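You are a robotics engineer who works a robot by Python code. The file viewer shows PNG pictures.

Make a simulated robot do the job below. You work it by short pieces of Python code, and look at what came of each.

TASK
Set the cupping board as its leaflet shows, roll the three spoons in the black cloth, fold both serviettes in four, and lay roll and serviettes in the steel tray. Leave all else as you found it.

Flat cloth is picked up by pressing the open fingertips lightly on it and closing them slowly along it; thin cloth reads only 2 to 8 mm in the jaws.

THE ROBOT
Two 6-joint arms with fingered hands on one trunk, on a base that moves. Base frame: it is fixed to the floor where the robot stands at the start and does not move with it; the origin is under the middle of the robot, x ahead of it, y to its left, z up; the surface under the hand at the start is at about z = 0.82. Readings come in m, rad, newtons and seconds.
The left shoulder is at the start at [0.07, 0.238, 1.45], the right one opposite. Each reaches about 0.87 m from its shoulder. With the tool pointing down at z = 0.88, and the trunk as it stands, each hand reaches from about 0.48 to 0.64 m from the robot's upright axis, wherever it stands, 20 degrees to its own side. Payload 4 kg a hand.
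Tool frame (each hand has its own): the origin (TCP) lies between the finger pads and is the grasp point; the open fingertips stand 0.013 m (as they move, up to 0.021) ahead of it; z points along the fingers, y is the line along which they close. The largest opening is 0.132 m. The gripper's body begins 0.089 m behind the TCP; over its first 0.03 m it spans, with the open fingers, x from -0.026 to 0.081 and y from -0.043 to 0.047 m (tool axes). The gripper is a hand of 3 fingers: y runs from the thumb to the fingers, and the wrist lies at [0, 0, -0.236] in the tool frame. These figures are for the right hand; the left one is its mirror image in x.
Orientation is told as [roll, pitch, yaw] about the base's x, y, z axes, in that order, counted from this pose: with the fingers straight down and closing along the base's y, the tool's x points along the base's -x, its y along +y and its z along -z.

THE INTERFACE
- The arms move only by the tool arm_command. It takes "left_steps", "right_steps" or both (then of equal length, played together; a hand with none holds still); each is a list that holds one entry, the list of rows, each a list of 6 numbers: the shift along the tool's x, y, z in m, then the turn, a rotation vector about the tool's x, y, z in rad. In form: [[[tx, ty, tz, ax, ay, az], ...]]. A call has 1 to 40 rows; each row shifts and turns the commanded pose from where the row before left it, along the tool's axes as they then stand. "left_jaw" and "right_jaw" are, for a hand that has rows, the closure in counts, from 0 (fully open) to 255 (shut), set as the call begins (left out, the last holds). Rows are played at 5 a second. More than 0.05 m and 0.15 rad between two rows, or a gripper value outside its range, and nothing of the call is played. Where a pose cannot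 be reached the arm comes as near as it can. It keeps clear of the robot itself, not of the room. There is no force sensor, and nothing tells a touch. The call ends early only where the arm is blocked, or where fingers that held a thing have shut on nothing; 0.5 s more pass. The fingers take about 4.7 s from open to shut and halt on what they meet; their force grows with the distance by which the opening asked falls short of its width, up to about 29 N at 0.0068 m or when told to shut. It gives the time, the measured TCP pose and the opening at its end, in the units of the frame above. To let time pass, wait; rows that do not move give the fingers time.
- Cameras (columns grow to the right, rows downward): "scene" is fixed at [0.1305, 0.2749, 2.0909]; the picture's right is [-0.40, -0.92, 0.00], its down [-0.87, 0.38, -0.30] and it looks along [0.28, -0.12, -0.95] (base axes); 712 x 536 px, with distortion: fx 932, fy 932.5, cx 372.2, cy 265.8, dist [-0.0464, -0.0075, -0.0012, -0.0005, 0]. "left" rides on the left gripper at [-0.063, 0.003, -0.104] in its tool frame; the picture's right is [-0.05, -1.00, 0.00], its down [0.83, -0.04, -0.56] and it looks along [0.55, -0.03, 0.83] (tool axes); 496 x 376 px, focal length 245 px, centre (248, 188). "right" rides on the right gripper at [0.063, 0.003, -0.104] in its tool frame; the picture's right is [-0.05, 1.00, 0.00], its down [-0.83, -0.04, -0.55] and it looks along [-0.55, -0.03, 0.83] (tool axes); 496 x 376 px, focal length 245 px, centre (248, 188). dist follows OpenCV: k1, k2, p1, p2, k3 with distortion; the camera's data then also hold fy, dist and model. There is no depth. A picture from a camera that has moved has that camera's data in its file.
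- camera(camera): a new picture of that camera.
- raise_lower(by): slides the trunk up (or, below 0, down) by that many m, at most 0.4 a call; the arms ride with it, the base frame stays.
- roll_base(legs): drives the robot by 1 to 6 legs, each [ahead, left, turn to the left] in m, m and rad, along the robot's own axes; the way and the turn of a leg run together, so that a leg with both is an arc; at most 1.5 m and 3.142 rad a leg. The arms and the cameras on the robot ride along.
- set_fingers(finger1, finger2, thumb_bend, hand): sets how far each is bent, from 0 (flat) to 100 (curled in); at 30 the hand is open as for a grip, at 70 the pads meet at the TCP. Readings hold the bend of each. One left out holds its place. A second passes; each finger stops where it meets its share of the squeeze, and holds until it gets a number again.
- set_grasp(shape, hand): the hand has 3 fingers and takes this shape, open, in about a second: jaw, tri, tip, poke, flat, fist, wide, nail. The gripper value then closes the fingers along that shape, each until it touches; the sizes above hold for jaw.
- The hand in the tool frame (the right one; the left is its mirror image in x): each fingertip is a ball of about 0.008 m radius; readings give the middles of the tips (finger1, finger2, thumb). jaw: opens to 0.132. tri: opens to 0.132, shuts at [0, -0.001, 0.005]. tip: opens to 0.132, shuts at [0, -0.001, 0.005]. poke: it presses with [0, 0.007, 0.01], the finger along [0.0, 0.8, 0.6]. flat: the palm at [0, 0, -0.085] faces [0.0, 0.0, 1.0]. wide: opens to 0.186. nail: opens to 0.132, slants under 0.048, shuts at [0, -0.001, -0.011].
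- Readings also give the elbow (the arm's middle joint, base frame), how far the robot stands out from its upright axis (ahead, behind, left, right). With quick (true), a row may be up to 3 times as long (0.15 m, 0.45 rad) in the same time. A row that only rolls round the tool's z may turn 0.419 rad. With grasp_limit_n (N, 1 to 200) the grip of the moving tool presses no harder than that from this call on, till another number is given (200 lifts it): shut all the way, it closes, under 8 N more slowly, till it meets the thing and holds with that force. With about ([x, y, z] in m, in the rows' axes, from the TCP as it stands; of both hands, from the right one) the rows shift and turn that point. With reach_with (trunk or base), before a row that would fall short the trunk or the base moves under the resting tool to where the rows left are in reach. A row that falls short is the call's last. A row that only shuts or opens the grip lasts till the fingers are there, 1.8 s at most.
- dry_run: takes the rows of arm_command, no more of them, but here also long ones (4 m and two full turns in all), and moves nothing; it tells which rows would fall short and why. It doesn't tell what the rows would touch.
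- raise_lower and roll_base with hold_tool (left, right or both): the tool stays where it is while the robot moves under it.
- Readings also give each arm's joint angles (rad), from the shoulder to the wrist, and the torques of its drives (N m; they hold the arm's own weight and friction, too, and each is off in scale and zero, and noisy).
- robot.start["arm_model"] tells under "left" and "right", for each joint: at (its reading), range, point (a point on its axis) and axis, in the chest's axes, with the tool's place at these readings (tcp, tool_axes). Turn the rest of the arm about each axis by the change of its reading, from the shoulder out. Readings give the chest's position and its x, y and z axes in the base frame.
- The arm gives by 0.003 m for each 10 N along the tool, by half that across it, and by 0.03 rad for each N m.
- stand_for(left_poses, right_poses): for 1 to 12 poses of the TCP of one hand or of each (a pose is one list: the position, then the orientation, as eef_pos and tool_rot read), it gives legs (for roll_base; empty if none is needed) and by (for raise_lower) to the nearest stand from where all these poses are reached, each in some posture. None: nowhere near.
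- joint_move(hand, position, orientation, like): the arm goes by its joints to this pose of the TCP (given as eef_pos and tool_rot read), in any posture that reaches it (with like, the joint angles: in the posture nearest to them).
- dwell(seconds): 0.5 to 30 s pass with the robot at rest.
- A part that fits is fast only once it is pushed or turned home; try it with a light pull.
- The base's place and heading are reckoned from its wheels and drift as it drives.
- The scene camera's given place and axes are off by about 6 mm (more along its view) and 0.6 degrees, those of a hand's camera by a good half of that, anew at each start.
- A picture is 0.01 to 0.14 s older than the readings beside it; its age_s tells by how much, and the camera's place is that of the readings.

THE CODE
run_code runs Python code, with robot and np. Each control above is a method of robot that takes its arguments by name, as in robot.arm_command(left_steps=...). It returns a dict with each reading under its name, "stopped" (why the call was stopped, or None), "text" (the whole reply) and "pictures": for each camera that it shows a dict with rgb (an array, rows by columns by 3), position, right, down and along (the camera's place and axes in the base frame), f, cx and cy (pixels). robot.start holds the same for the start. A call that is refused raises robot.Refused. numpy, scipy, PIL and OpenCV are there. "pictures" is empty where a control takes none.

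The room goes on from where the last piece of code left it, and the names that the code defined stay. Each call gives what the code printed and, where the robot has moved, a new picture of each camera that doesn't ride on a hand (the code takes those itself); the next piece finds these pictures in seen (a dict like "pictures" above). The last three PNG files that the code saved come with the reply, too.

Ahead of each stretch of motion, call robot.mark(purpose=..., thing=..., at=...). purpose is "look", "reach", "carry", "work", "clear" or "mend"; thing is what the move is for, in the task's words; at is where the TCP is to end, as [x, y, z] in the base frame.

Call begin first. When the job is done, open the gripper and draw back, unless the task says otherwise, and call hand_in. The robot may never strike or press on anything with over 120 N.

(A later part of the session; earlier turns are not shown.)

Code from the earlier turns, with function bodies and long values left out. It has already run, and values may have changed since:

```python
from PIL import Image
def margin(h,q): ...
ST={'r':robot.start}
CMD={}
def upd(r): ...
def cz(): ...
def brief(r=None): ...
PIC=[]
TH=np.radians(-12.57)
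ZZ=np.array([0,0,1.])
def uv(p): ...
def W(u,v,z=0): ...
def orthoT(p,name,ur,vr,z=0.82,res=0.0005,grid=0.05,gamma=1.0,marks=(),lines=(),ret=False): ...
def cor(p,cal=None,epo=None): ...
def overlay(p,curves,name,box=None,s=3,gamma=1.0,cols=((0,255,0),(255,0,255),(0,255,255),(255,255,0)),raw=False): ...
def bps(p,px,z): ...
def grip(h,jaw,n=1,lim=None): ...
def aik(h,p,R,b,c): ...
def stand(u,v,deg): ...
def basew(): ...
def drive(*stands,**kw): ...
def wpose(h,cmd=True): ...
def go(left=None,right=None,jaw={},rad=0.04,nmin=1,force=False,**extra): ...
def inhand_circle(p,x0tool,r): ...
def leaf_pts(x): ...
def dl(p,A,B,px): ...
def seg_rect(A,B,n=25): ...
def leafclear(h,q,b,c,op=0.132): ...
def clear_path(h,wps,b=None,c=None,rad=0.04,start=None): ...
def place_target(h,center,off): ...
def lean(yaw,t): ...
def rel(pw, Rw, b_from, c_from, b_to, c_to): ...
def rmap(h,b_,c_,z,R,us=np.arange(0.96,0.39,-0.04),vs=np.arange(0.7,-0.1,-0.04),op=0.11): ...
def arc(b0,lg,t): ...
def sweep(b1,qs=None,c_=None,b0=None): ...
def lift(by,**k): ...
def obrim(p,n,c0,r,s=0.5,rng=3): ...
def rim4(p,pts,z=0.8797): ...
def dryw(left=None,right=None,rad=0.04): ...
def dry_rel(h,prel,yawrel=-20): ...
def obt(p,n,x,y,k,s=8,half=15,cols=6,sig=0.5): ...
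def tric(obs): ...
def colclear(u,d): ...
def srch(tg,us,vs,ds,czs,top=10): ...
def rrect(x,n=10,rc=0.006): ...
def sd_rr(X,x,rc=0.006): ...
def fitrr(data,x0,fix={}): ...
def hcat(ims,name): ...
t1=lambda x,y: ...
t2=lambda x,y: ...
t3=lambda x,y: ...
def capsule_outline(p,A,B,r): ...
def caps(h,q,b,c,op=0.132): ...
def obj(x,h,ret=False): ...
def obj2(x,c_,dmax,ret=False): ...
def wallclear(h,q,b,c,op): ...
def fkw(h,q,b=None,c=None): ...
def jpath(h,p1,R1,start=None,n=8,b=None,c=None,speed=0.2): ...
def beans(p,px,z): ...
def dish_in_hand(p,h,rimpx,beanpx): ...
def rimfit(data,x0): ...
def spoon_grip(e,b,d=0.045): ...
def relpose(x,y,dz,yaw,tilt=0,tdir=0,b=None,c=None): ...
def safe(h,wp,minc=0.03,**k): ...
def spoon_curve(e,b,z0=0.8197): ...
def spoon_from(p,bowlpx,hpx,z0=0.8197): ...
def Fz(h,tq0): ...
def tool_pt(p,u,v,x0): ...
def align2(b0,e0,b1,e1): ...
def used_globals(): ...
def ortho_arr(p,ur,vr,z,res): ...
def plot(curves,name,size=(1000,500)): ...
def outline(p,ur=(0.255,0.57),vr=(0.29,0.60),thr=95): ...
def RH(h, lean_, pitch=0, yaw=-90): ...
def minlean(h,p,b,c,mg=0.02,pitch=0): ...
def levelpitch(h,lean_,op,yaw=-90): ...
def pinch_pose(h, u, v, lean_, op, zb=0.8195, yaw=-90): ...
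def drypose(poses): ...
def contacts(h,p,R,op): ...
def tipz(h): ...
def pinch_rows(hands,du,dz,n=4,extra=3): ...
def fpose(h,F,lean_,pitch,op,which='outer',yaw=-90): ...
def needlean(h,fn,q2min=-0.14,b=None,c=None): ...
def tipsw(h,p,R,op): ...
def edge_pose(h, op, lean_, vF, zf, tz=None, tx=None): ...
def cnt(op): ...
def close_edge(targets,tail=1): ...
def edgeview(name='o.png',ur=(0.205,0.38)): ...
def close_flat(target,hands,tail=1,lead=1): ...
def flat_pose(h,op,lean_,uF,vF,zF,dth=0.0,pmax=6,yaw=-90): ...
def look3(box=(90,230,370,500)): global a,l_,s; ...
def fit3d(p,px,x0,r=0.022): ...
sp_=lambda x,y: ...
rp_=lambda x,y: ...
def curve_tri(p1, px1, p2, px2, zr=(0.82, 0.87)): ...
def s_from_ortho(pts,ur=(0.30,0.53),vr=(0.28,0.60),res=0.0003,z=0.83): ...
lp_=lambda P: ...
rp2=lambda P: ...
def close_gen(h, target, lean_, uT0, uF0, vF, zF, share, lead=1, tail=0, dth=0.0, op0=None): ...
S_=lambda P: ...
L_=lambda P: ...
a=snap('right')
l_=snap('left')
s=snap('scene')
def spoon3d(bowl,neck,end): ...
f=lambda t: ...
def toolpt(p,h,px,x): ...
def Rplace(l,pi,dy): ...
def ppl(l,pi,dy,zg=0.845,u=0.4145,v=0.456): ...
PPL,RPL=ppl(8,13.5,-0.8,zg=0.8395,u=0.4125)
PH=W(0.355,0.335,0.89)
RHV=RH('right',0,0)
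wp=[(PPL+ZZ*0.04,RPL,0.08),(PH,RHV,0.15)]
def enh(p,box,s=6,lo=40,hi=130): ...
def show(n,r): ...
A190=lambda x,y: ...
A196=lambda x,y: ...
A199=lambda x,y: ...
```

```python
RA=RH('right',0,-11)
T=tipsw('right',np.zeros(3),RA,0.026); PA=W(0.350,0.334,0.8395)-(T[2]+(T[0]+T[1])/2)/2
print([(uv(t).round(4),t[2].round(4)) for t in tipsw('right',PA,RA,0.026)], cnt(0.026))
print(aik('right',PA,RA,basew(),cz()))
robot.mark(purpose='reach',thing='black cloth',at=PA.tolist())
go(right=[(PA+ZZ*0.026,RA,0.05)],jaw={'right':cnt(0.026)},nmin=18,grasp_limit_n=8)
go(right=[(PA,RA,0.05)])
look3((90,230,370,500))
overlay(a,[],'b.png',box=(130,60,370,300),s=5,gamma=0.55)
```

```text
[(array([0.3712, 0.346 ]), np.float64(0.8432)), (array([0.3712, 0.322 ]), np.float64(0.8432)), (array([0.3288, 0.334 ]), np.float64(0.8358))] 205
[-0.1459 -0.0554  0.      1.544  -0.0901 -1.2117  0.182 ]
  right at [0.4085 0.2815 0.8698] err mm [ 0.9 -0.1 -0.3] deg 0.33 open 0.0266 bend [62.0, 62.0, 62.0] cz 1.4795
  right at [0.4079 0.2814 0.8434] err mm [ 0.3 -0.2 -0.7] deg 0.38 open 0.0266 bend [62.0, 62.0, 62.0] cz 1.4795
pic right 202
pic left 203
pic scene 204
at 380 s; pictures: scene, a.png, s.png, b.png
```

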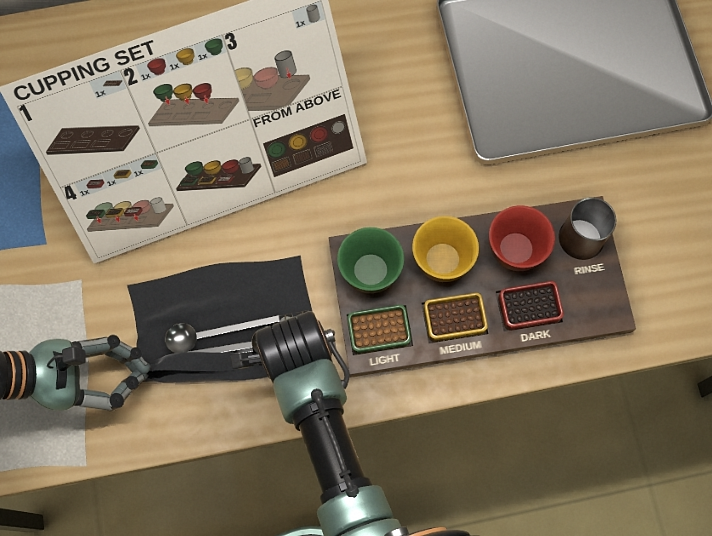

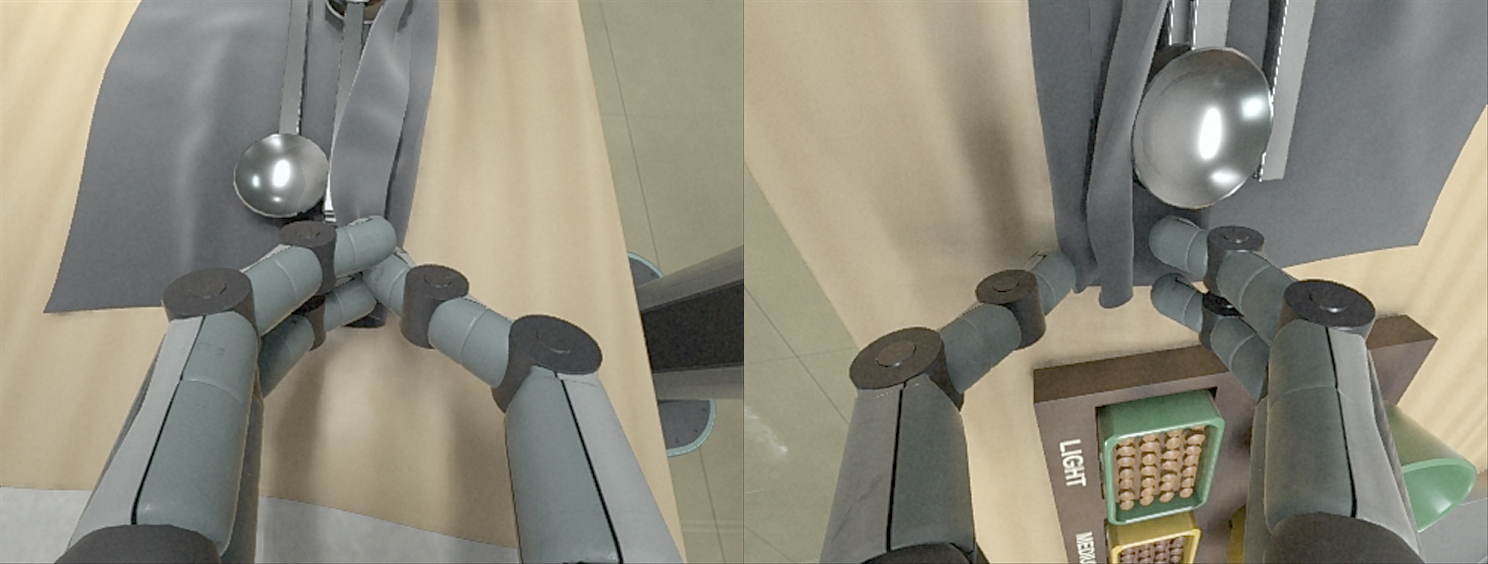

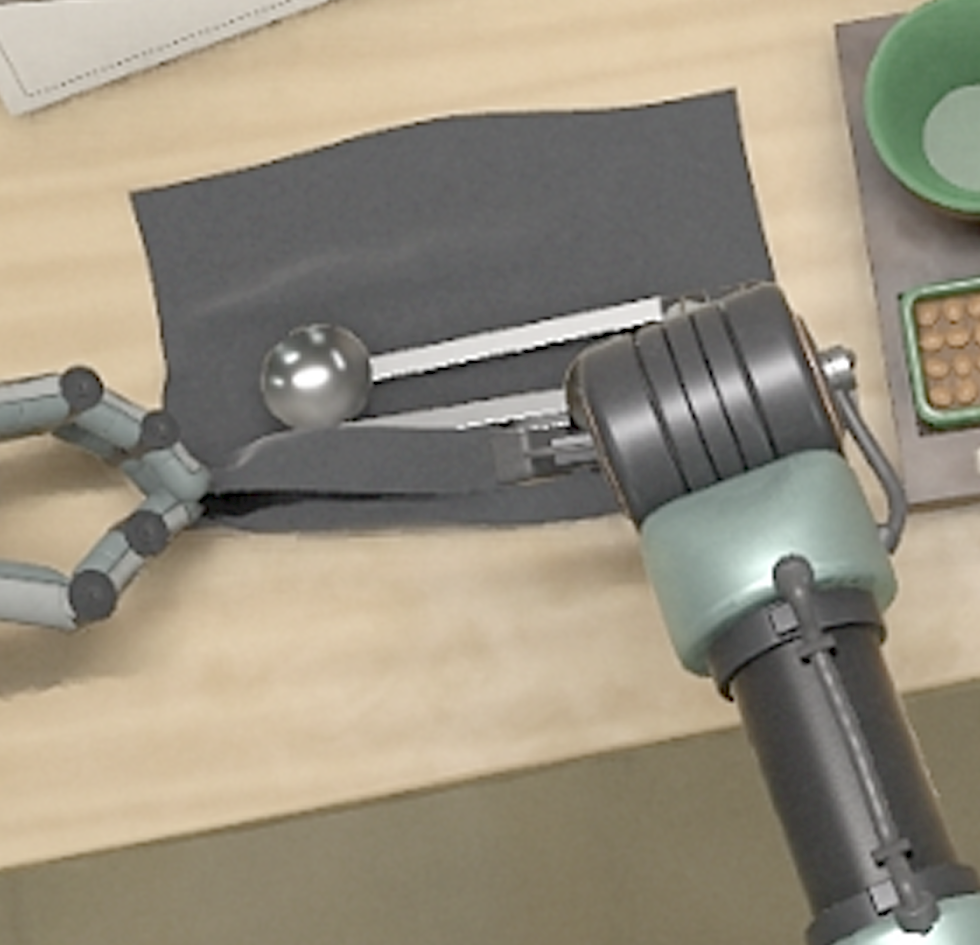

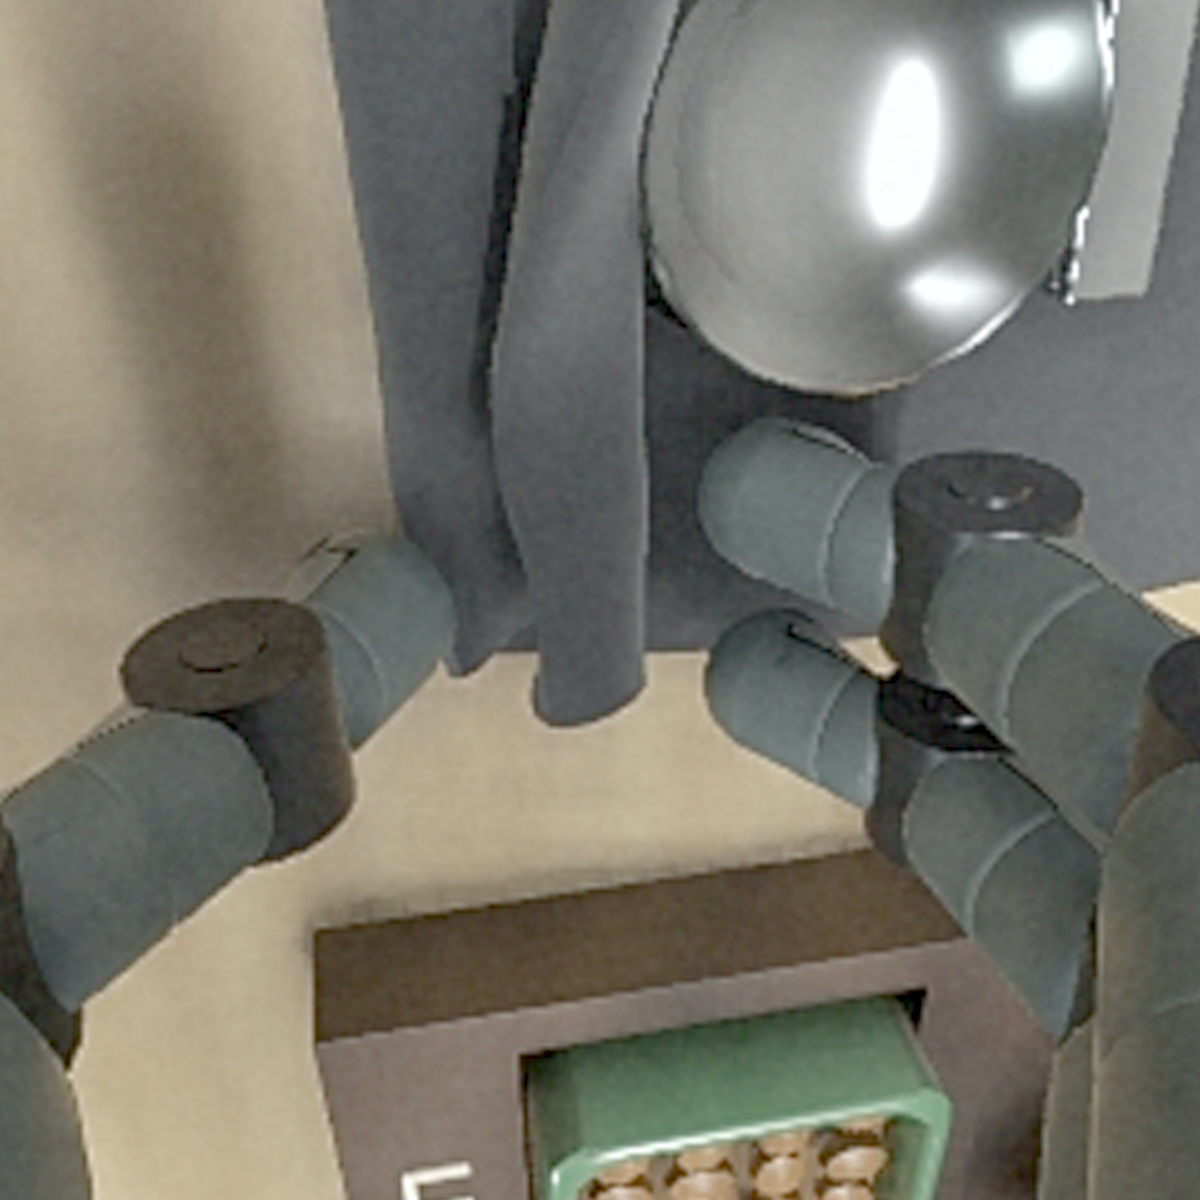

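```python
brief()
A202=lambda x,y:(PIC[202],x/5+130,y/5+60); A199=lambda x,y:(PIC[199],x/6+195,y/6)
show('crest',tric([A199(275,986),A190(655,1016),A196(1160,1022),A202(562,726)]))
show('crest2',tric([A199(275,986),A202(562,726)]))
show('corner',tric([A199(240,978),A202(532,700)]))
show('nearfold',tric([A199(190,955),A202(462,672)]))
pw,Rw=wpose('right'); print([(uv(pw+Rw@np.array(t)).round(4),(pw+Rw@np.array(t))[2].round(4)) for t in ST['r']['right_fingertips']])
hcat([enh(PIC[202],(195,0,290,220),5,25,120)],'a.png')
```

```text
t 379.8 stopped None base [0.0019, 0.5042, 0.007] cz 1.4795 out [0.54, 0.27, 0.3, 0.3]
  left [0.4588, 0.4946, 0.8622] [0.002, -0.89, -1.737] open 0.0013 bend [72.0, 70.0, 73.0] q [0.469, -0.115, 0.0, 0.517, 0.834, -1.255, -0.497]
  right [0.4079, 0.2814, 0.8434] [0.187, -0.004, -1.737] open 0.0266 bend [62.0, 62.0, 62.0] q [-0.141, -0.056, 0.0, 1.545, -0.093, -1.218, 0.182]
crest [0.3491 0.323 ] 0.8449 [0.0011 0.0011 0.0022 0.0013]
crest2 [0.3486 0.3226] 0.8432 [0.0009 0.0009]
corner [0.3452 0.3226] 0.8391 [0.0003 0.0003]
nearfold [0.3382 0.3211] 0.8295 [0.0003 0.0003]
[(array([0.371 , 0.3454]), np.float64(0.8424)), (array([0.3703, 0.3218]), np.float64(0.8424)), (array([0.3287, 0.3339]), np.float64(0.8359))]
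at 380 s; pictures: a.png
```

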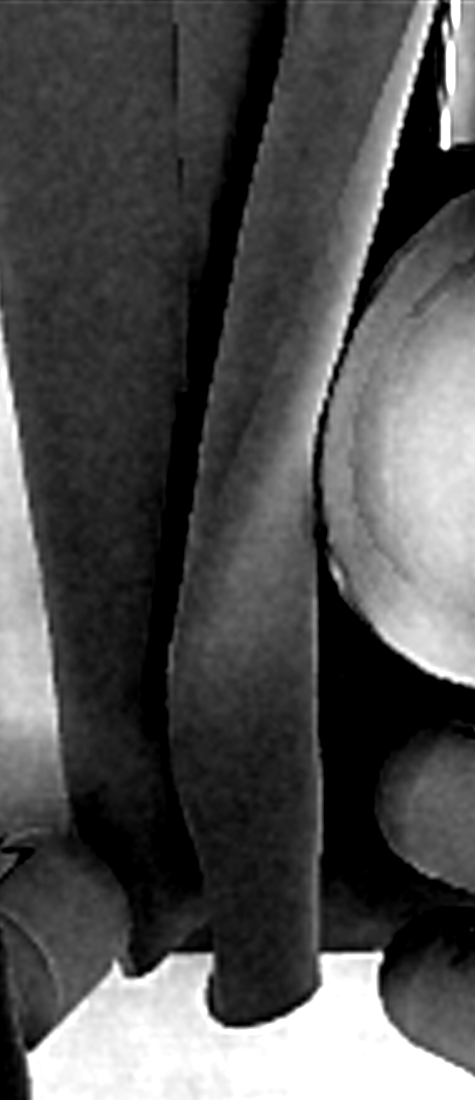

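```python
robot.mark(purpose='work',thing='black cloth',at=PA.tolist())
grip('right',255,1,lim=8)
look3((90,230,370,500))
overlay(a,[],'b.png',box=(130,60,370,300),s=5,gamma=0.55)
```

```text
grip right t 381.8 open 0.0 bend [71.0, 70.0, 70.0] tips [[0.012, 0.0058, 0.0062], [-0.0124, 0.0055, 0.0067], [0.0015, -0.0073, 0.0063]] None
pic right 205
pic left 206
pic scene 207
at 382 s; pictures: scene, a.png, s.png, b.png
```

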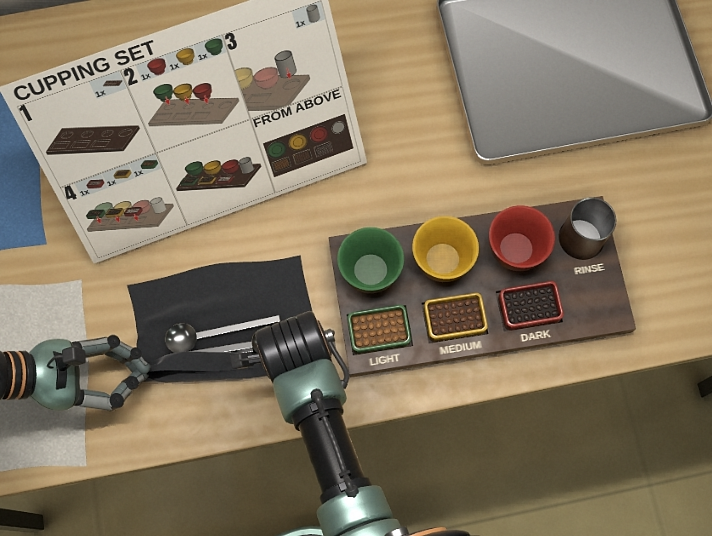

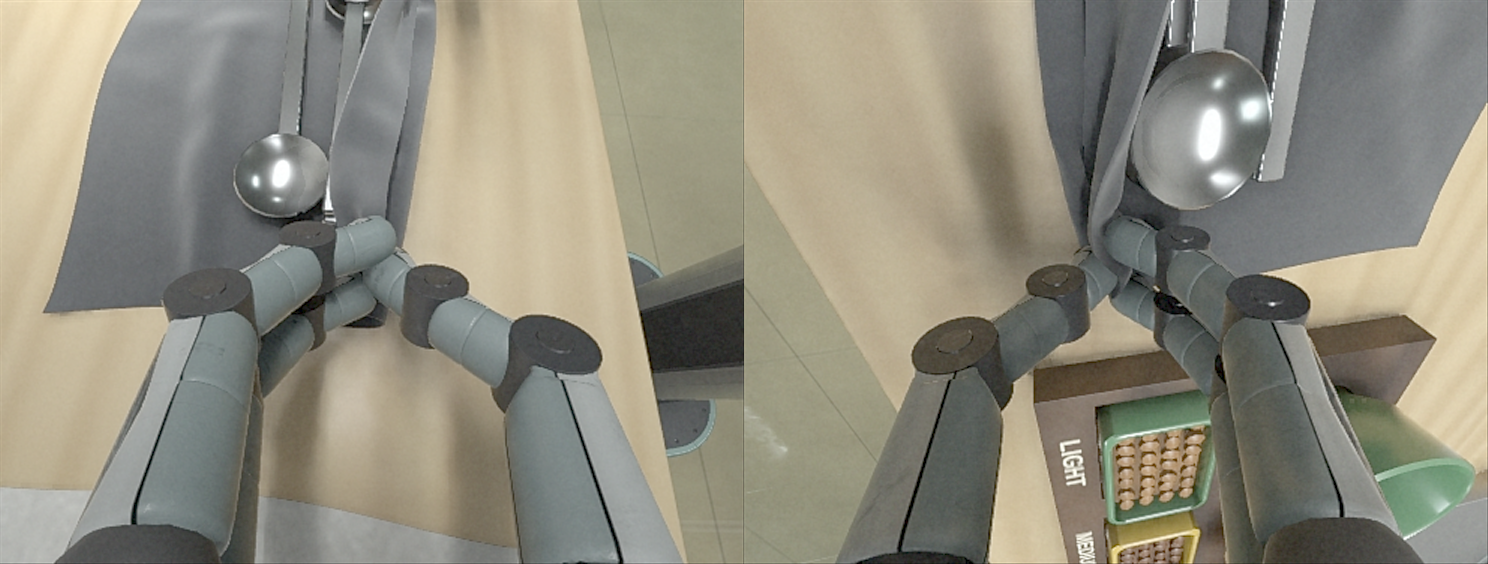

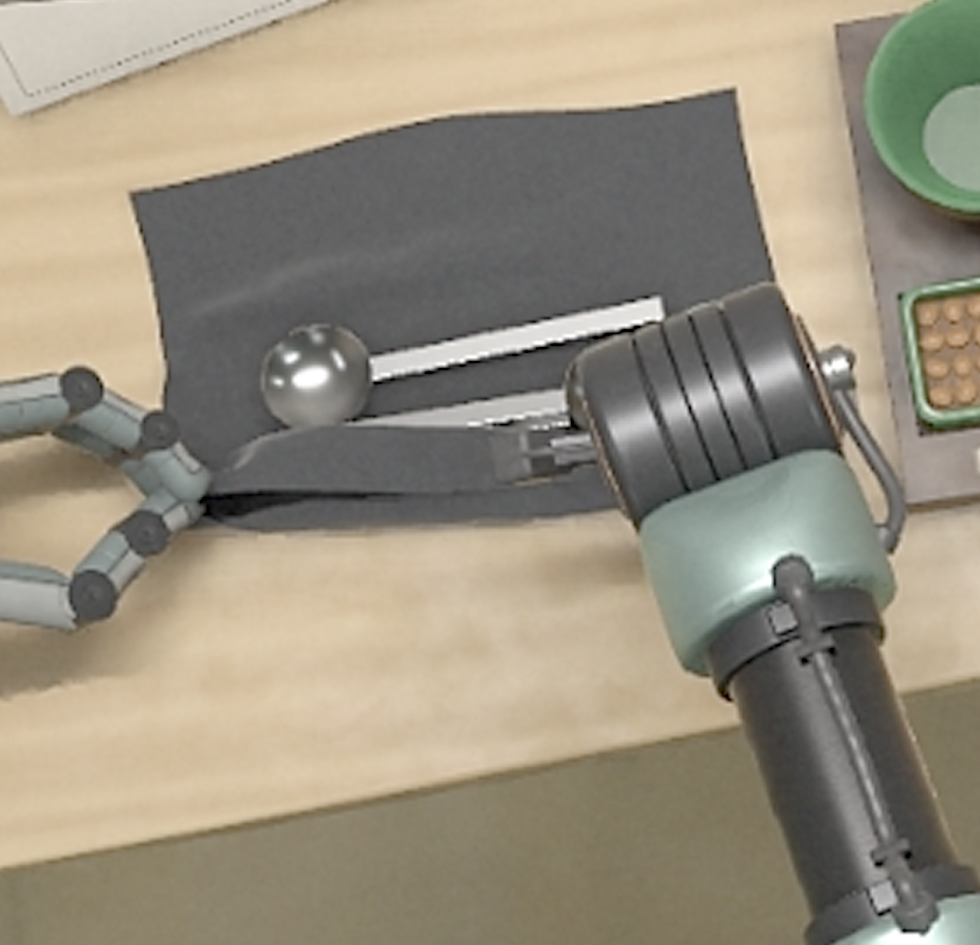

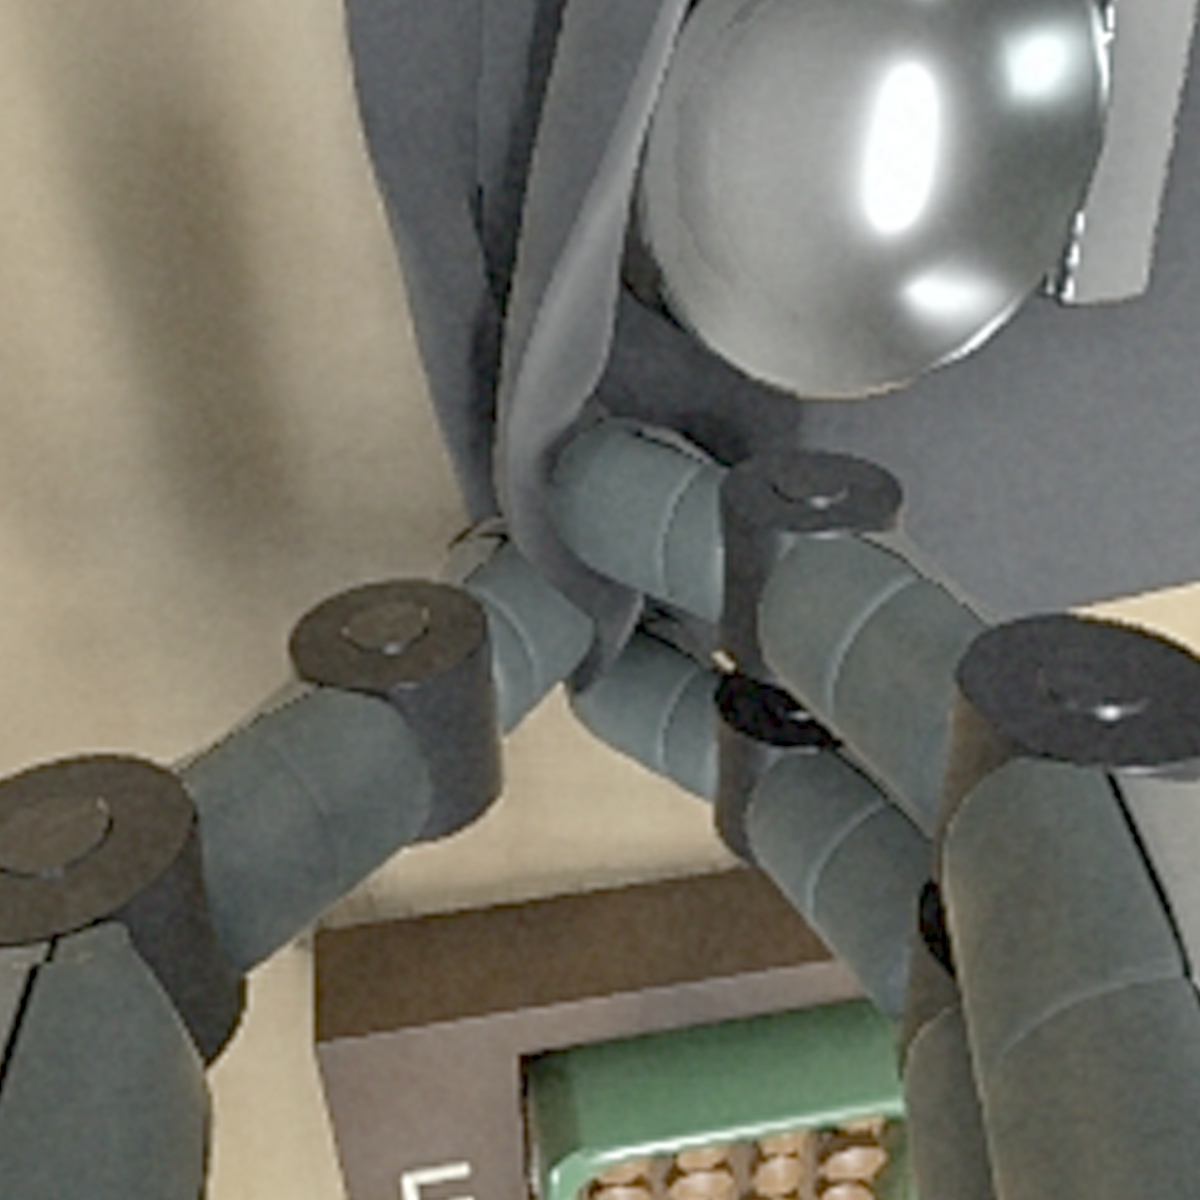

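```python
print('base',uv(np.r_[basew()[:2],0]),np.degrees(basew()[2]-TH))
for u_,z_ in ((0.38,0.875),(0.41,0.868),(0.44,0.845),(0.45,0.84)):
    for c_ in (1.479,1.44,1.40):
        print(u_,z_,c_,[ (pi,needlean('left',lambda l:(W(u_,0.551,z_),RH('left',l,pi)),c=c_)[0]) for pi in (-30,-15,0,15)])
```

```text
base [-0.0871  0.4873] 9.815801131484415
0.38 0.875 1.479 [(-30, None), (-15, None), (0, None), (15, None)]
0.38 0.875 1.44 [(-30, None), (-15, None), (0, None), (15, None)]
0.38 0.875 1.4 [(-30, None), (-15, None), (0, None), (15, None)]
0.41 0.868 1.479 [(-30, None), (-15, None), (0, None), (15, None)]
0.41 0.868 1.44 [(-30, None), (-15, None), (0, None), (15, None)]
0.41 0.868 1.4 [(-30, None), (-15, None), (0, None), (15, None)]
0.44 0.845 1.479 [(-30, None), (-15, None), (0, None), (15, None)]
0.44 0.845 1.44 [(-30, None), (-15, None), (0, None), (15, None)]
0.44 0.845 1.4 [(-30, None), (-15, None), (0, None), (15, None)]
0.45 0.84 1.479 [(-30, None), (-15, None), (0, None), (15, None)]
0.45 0.84 1.44 [(-30, None), (-15, None), (0, None), (15, None)]
0.45 0.84 1.4 [(-30, None), (-15, None), (0, None), (15, None)]
at 382 s; pictures: none, as the robot has not moved
```

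```python
SC=stand(-0.04,0.442,0)
for u_,z_ in ((0.365,0.875),(0.41,0.868),(0.44,0.84)):
    print(u_,[(pi,needlean('left',lambda l:(W(u_,0.551,z_),RH('left',l,pi)),b=SC)[0],needlean('right',lambda l:(W(u_,0.334,z_),RH('right',l,pi)),b=SC)[0]) for pi in (-30,-15,0,15,30)])
robot.mark(purpose='work',thing='black cloth',at=W(0.36,0.333,0.874).tolist())
go(right=[(W(0.36,0.333,0.874),RH('right',19,0),0.04)],nmin=6)
look3((90,230,370,500))
overlay(a,[],'b.png',box=(130,0,370,300),s=4,gamma=0.55)
```

```text
0.365 [(-30, np.float64(21.0), np.float64(21.5)), (-15, np.float64(20.5), np.float64(21.0)), (0, np.float64(19.0), np.float64(19.0)), (15, np.float64(16.5), np.float64(16.5)), (30, np.float64(12.5), np.float64(12.5))]
0.41 [(-30, np.float64(19.5), np.float64(20.0)), (-15, np.float64(19.0), np.float64(19.0)), (0, np.float64(17.0), np.float64(17.0)), (15, np.float64(14.0), np.float64(14.0)), (30, None, None)]
0.44 [(-30, np.float64(17.5), np.float64(17.5)), (-15, np.float64(16.5), np.float64(16.5)), (0, np.float64(14.5), np.float64(14.5)), (15, np.float64(10.5), np.float64(11.0)), (30, None, None)]
  right at [0.4189 0.2789 0.8733] err mm [ 1.2  0.  -0.7] deg 0.24 open 0.0 bend [71.0, 70.0, 70.0] cz 1.4794
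pic right 208
pic left 209
pic scene 210
at 385 s; pictures: scene, a.png, s.png, b.png
```

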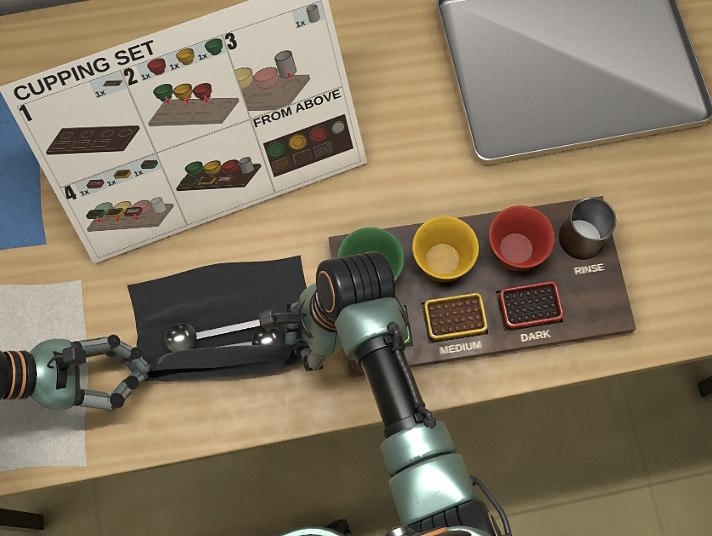

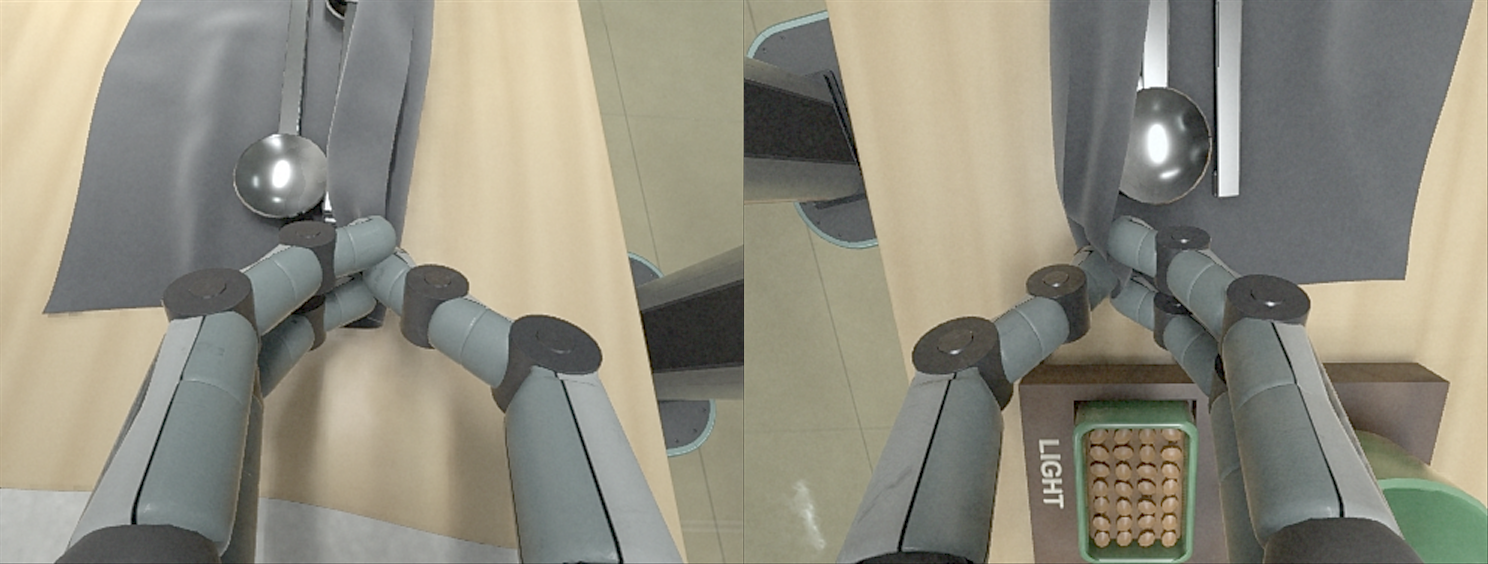

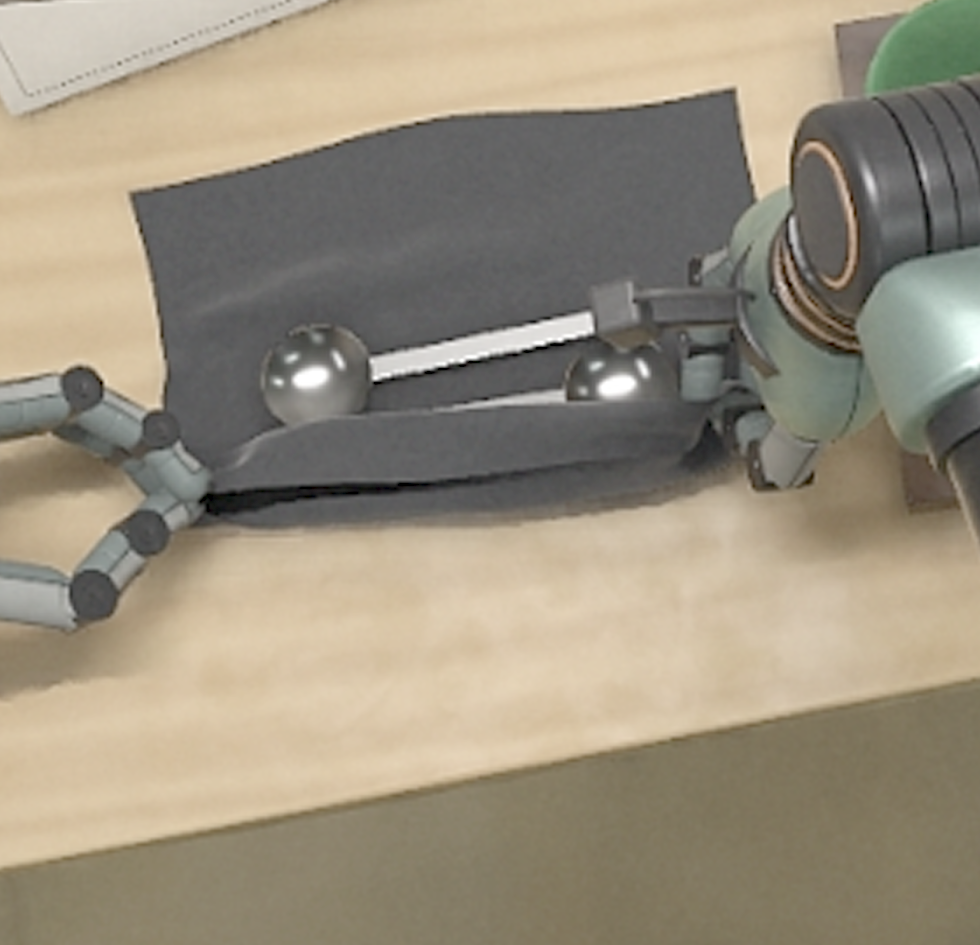

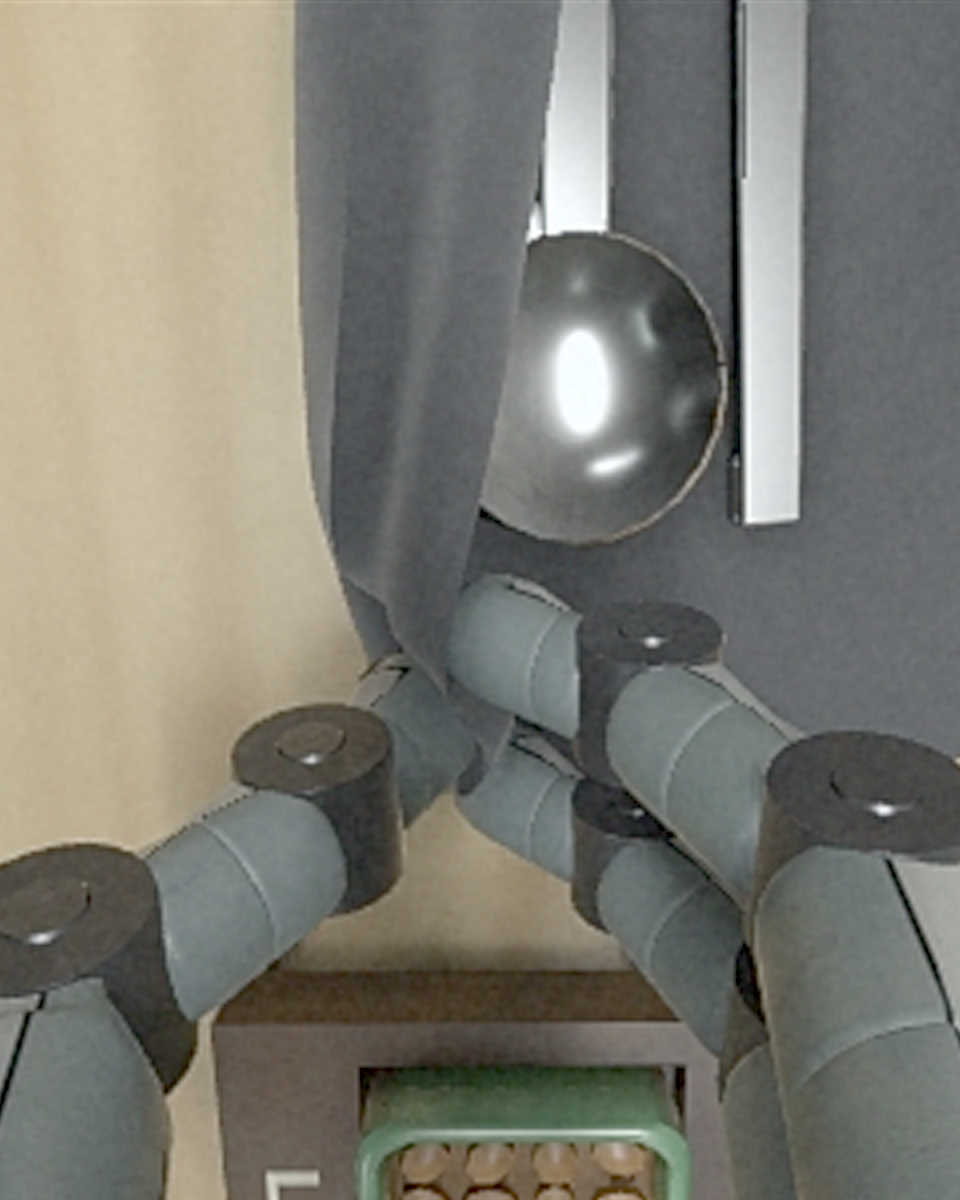

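```python
SC=stand(-0.04,0.445,0)
for h in ('left','right'):
    q=aik(h,*wpose(h),SC,cz()); print(h,q.round(2),margin(h,q).min().round(3))
robot.mark(purpose='work',thing='black cloth',at=W(0.36,0.333,0.874).tolist())
drive(SC,hold_tool='both')
for h in ('left','right'):
    p,R=wpose(h); print(h,uv(p),p[2])
look3((90,230,370,500))
```

```text
left [ 0.09  0.1   0.    1.06  1.03 -1.36 -0.36] 0.279
right [-0.03 -0.13  0.    1.49  0.2  -1.46 -0.03] 0.045
legs [[ 0.043 -0.046 -0.171]] stopped None now [-0.0398  0.446 ] deg -0.3 ep 21 t 387.5
left [0.3649 0.5516] 0.8626999999999999
right [0.3606 0.3323] 0.8733999999999998
pic right 211
pic left 212
pic scene 213
at 389 s; pictures: scene, a.png, s.png
```

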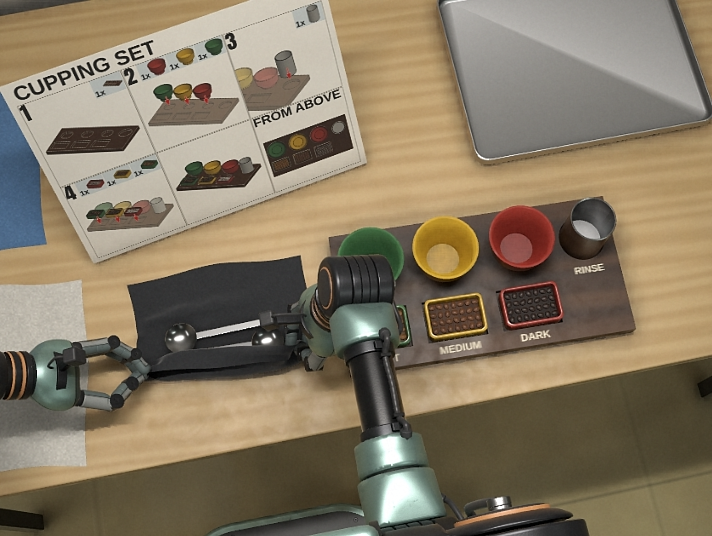

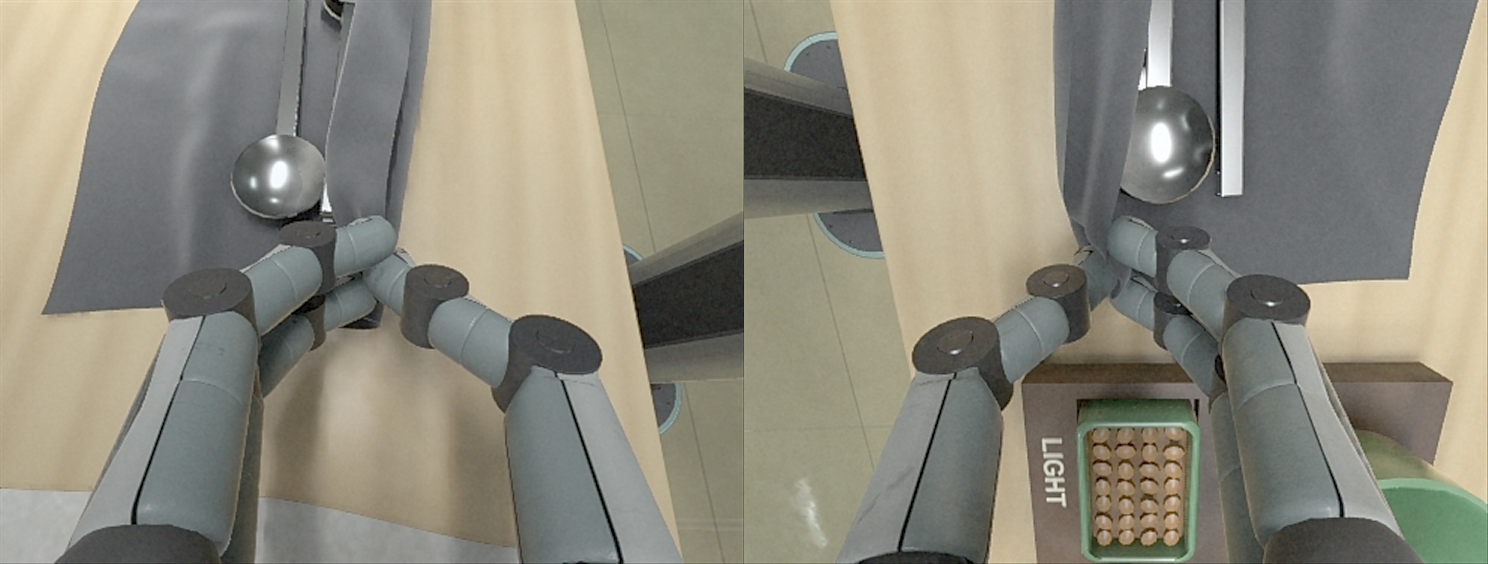

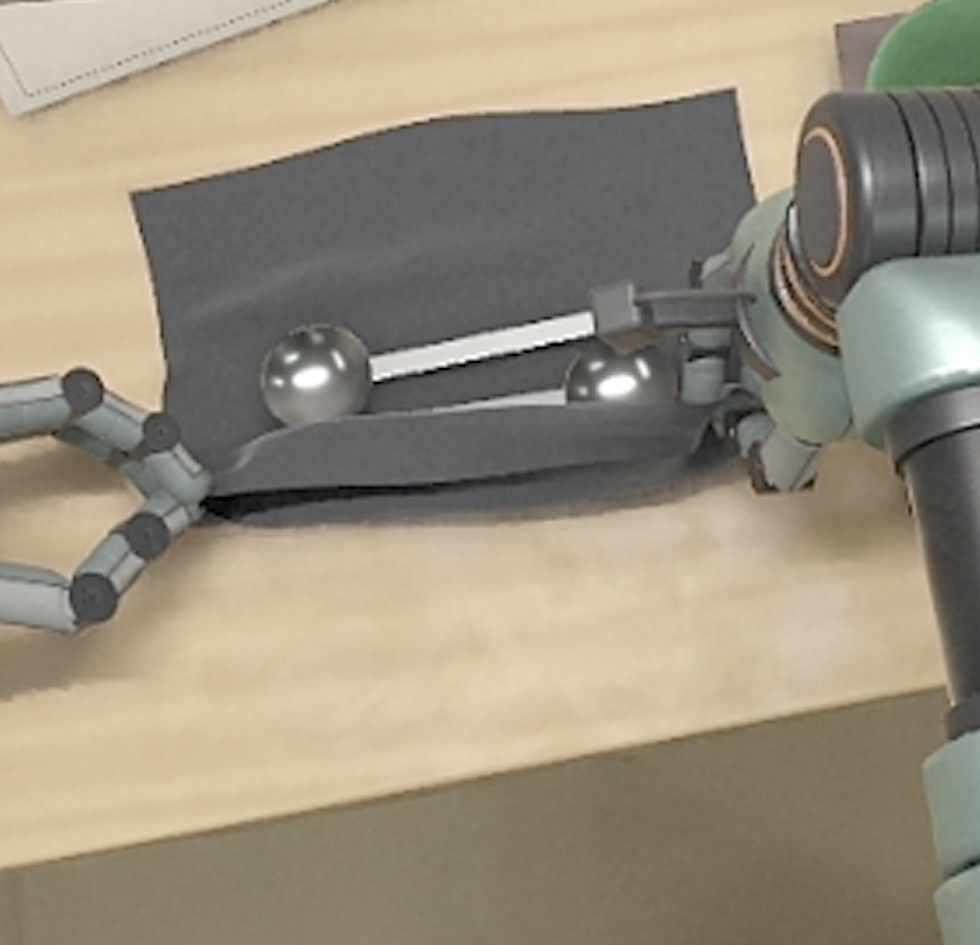

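```python
robot.mark(purpose='work',thing='black cloth',at=W(0.40,0.334,0.868).tolist())
go(left=[(W(0.40,0.549,0.868),RH('left',28,0),0.04)],right=[(W(0.398,0.334,0.868),RH('right',18,0),0.04)],nmin=9)
look3((90,230,370,500))
```

```text
left at [0.4927 0.4853 0.8685] err mm [ 0.2 -0.1  0.5] deg 0.21 open 0.0013 bend [72.0, 70.0, 73.0] cz 1.4794
  right at [0.4553 0.2735 0.8685] err mm [-0.1 -0.1  0.5] deg 0.27 open 0.0 bend [71.0, 70.0, 70.0] cz 1.4794
pic right 214
pic left 215
pic scene 216
at 393 s; pictures: scene, a.png, s.png
```

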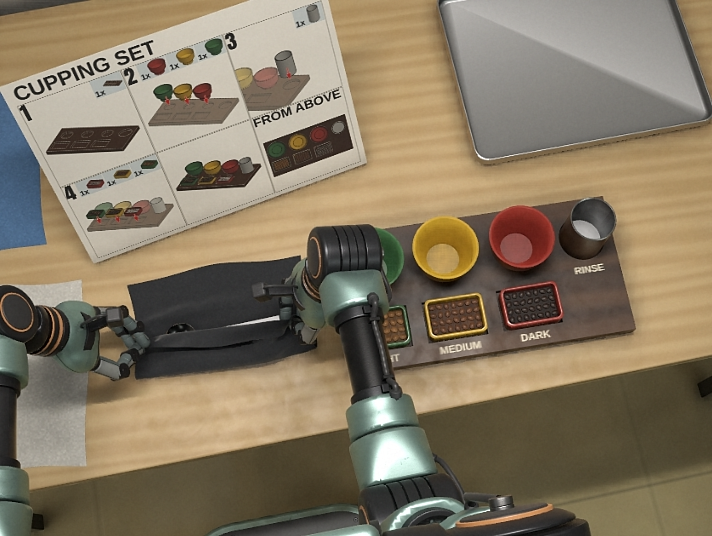

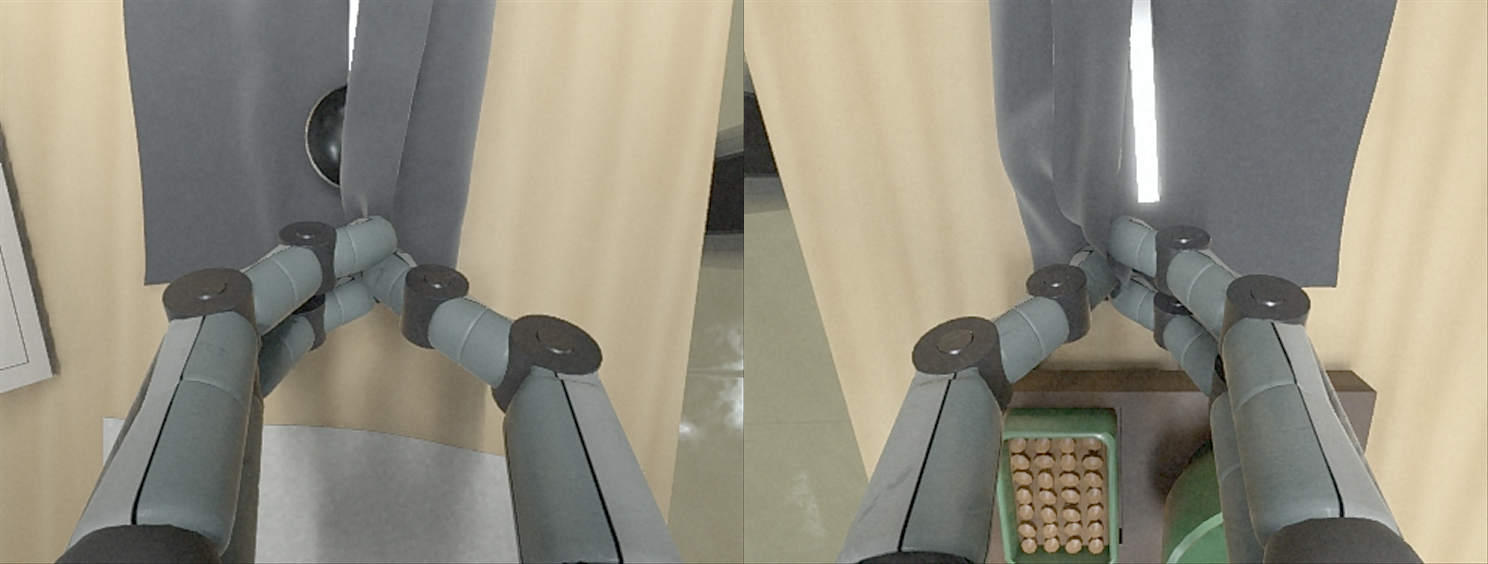

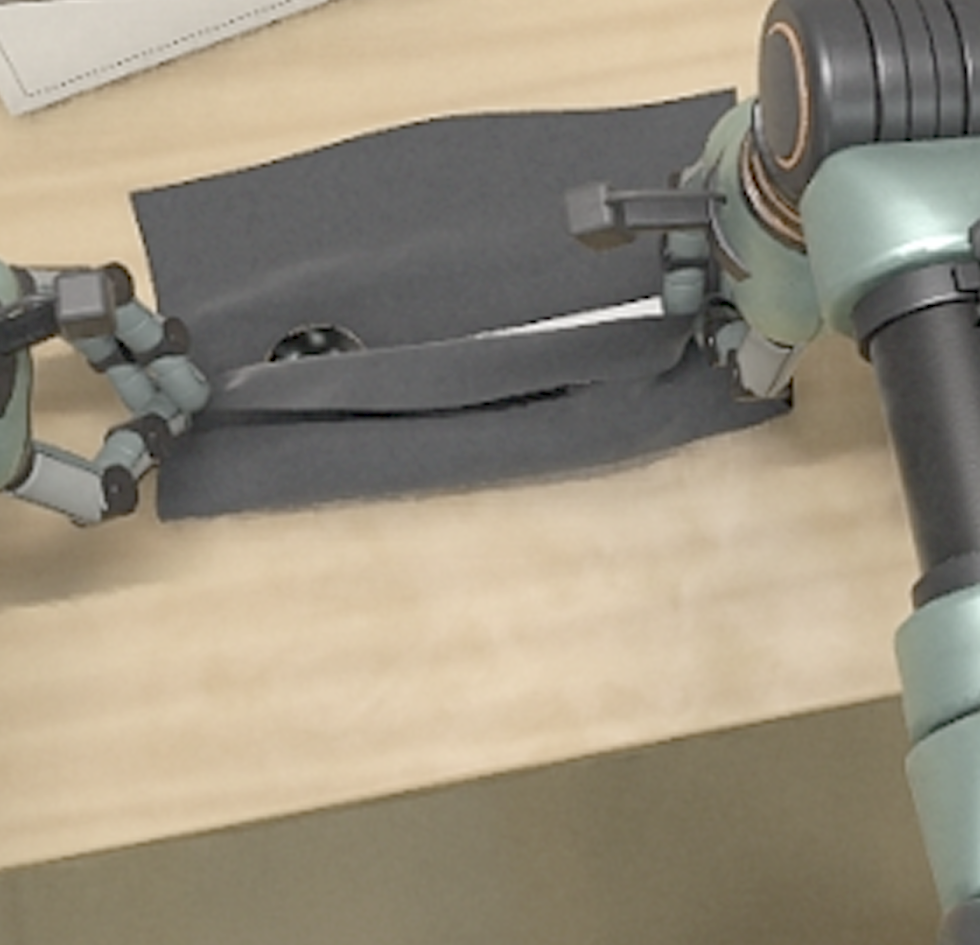

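```python
robot.mark(purpose='work',thing='black cloth',at=W(0.42,0.335,0.85).tolist())
go(left=[(W(0.425,0.548,0.862),RH('left',20,0),0.04),(W(0.442,0.547,0.85),RH('left',17,0),0.04)],right=[(W(0.412,0.335,0.861),RH('right',17,0),0.04),(W(0.421,0.336,0.85),RH('right',17,0),0.04)],nmin=8)
look3((90,230,370,500))
```

```text
left at [0.5333 0.4759 0.8505] err mm [-0.3 -0.7  0.5] deg 0.24 open 0.0013 bend [72.0, 70.0, 73.0] cz 1.4794
  right at [0.4784 0.2717 0.8496] err mm [ 0.  -0.1 -0.4] deg 0.16 open 0.0 bend [71.0, 70.0, 70.0] cz 1.4794
pic right 217
pic left 218
pic scene 219
at 397 s; pictures: scene, a.png, s.png
```

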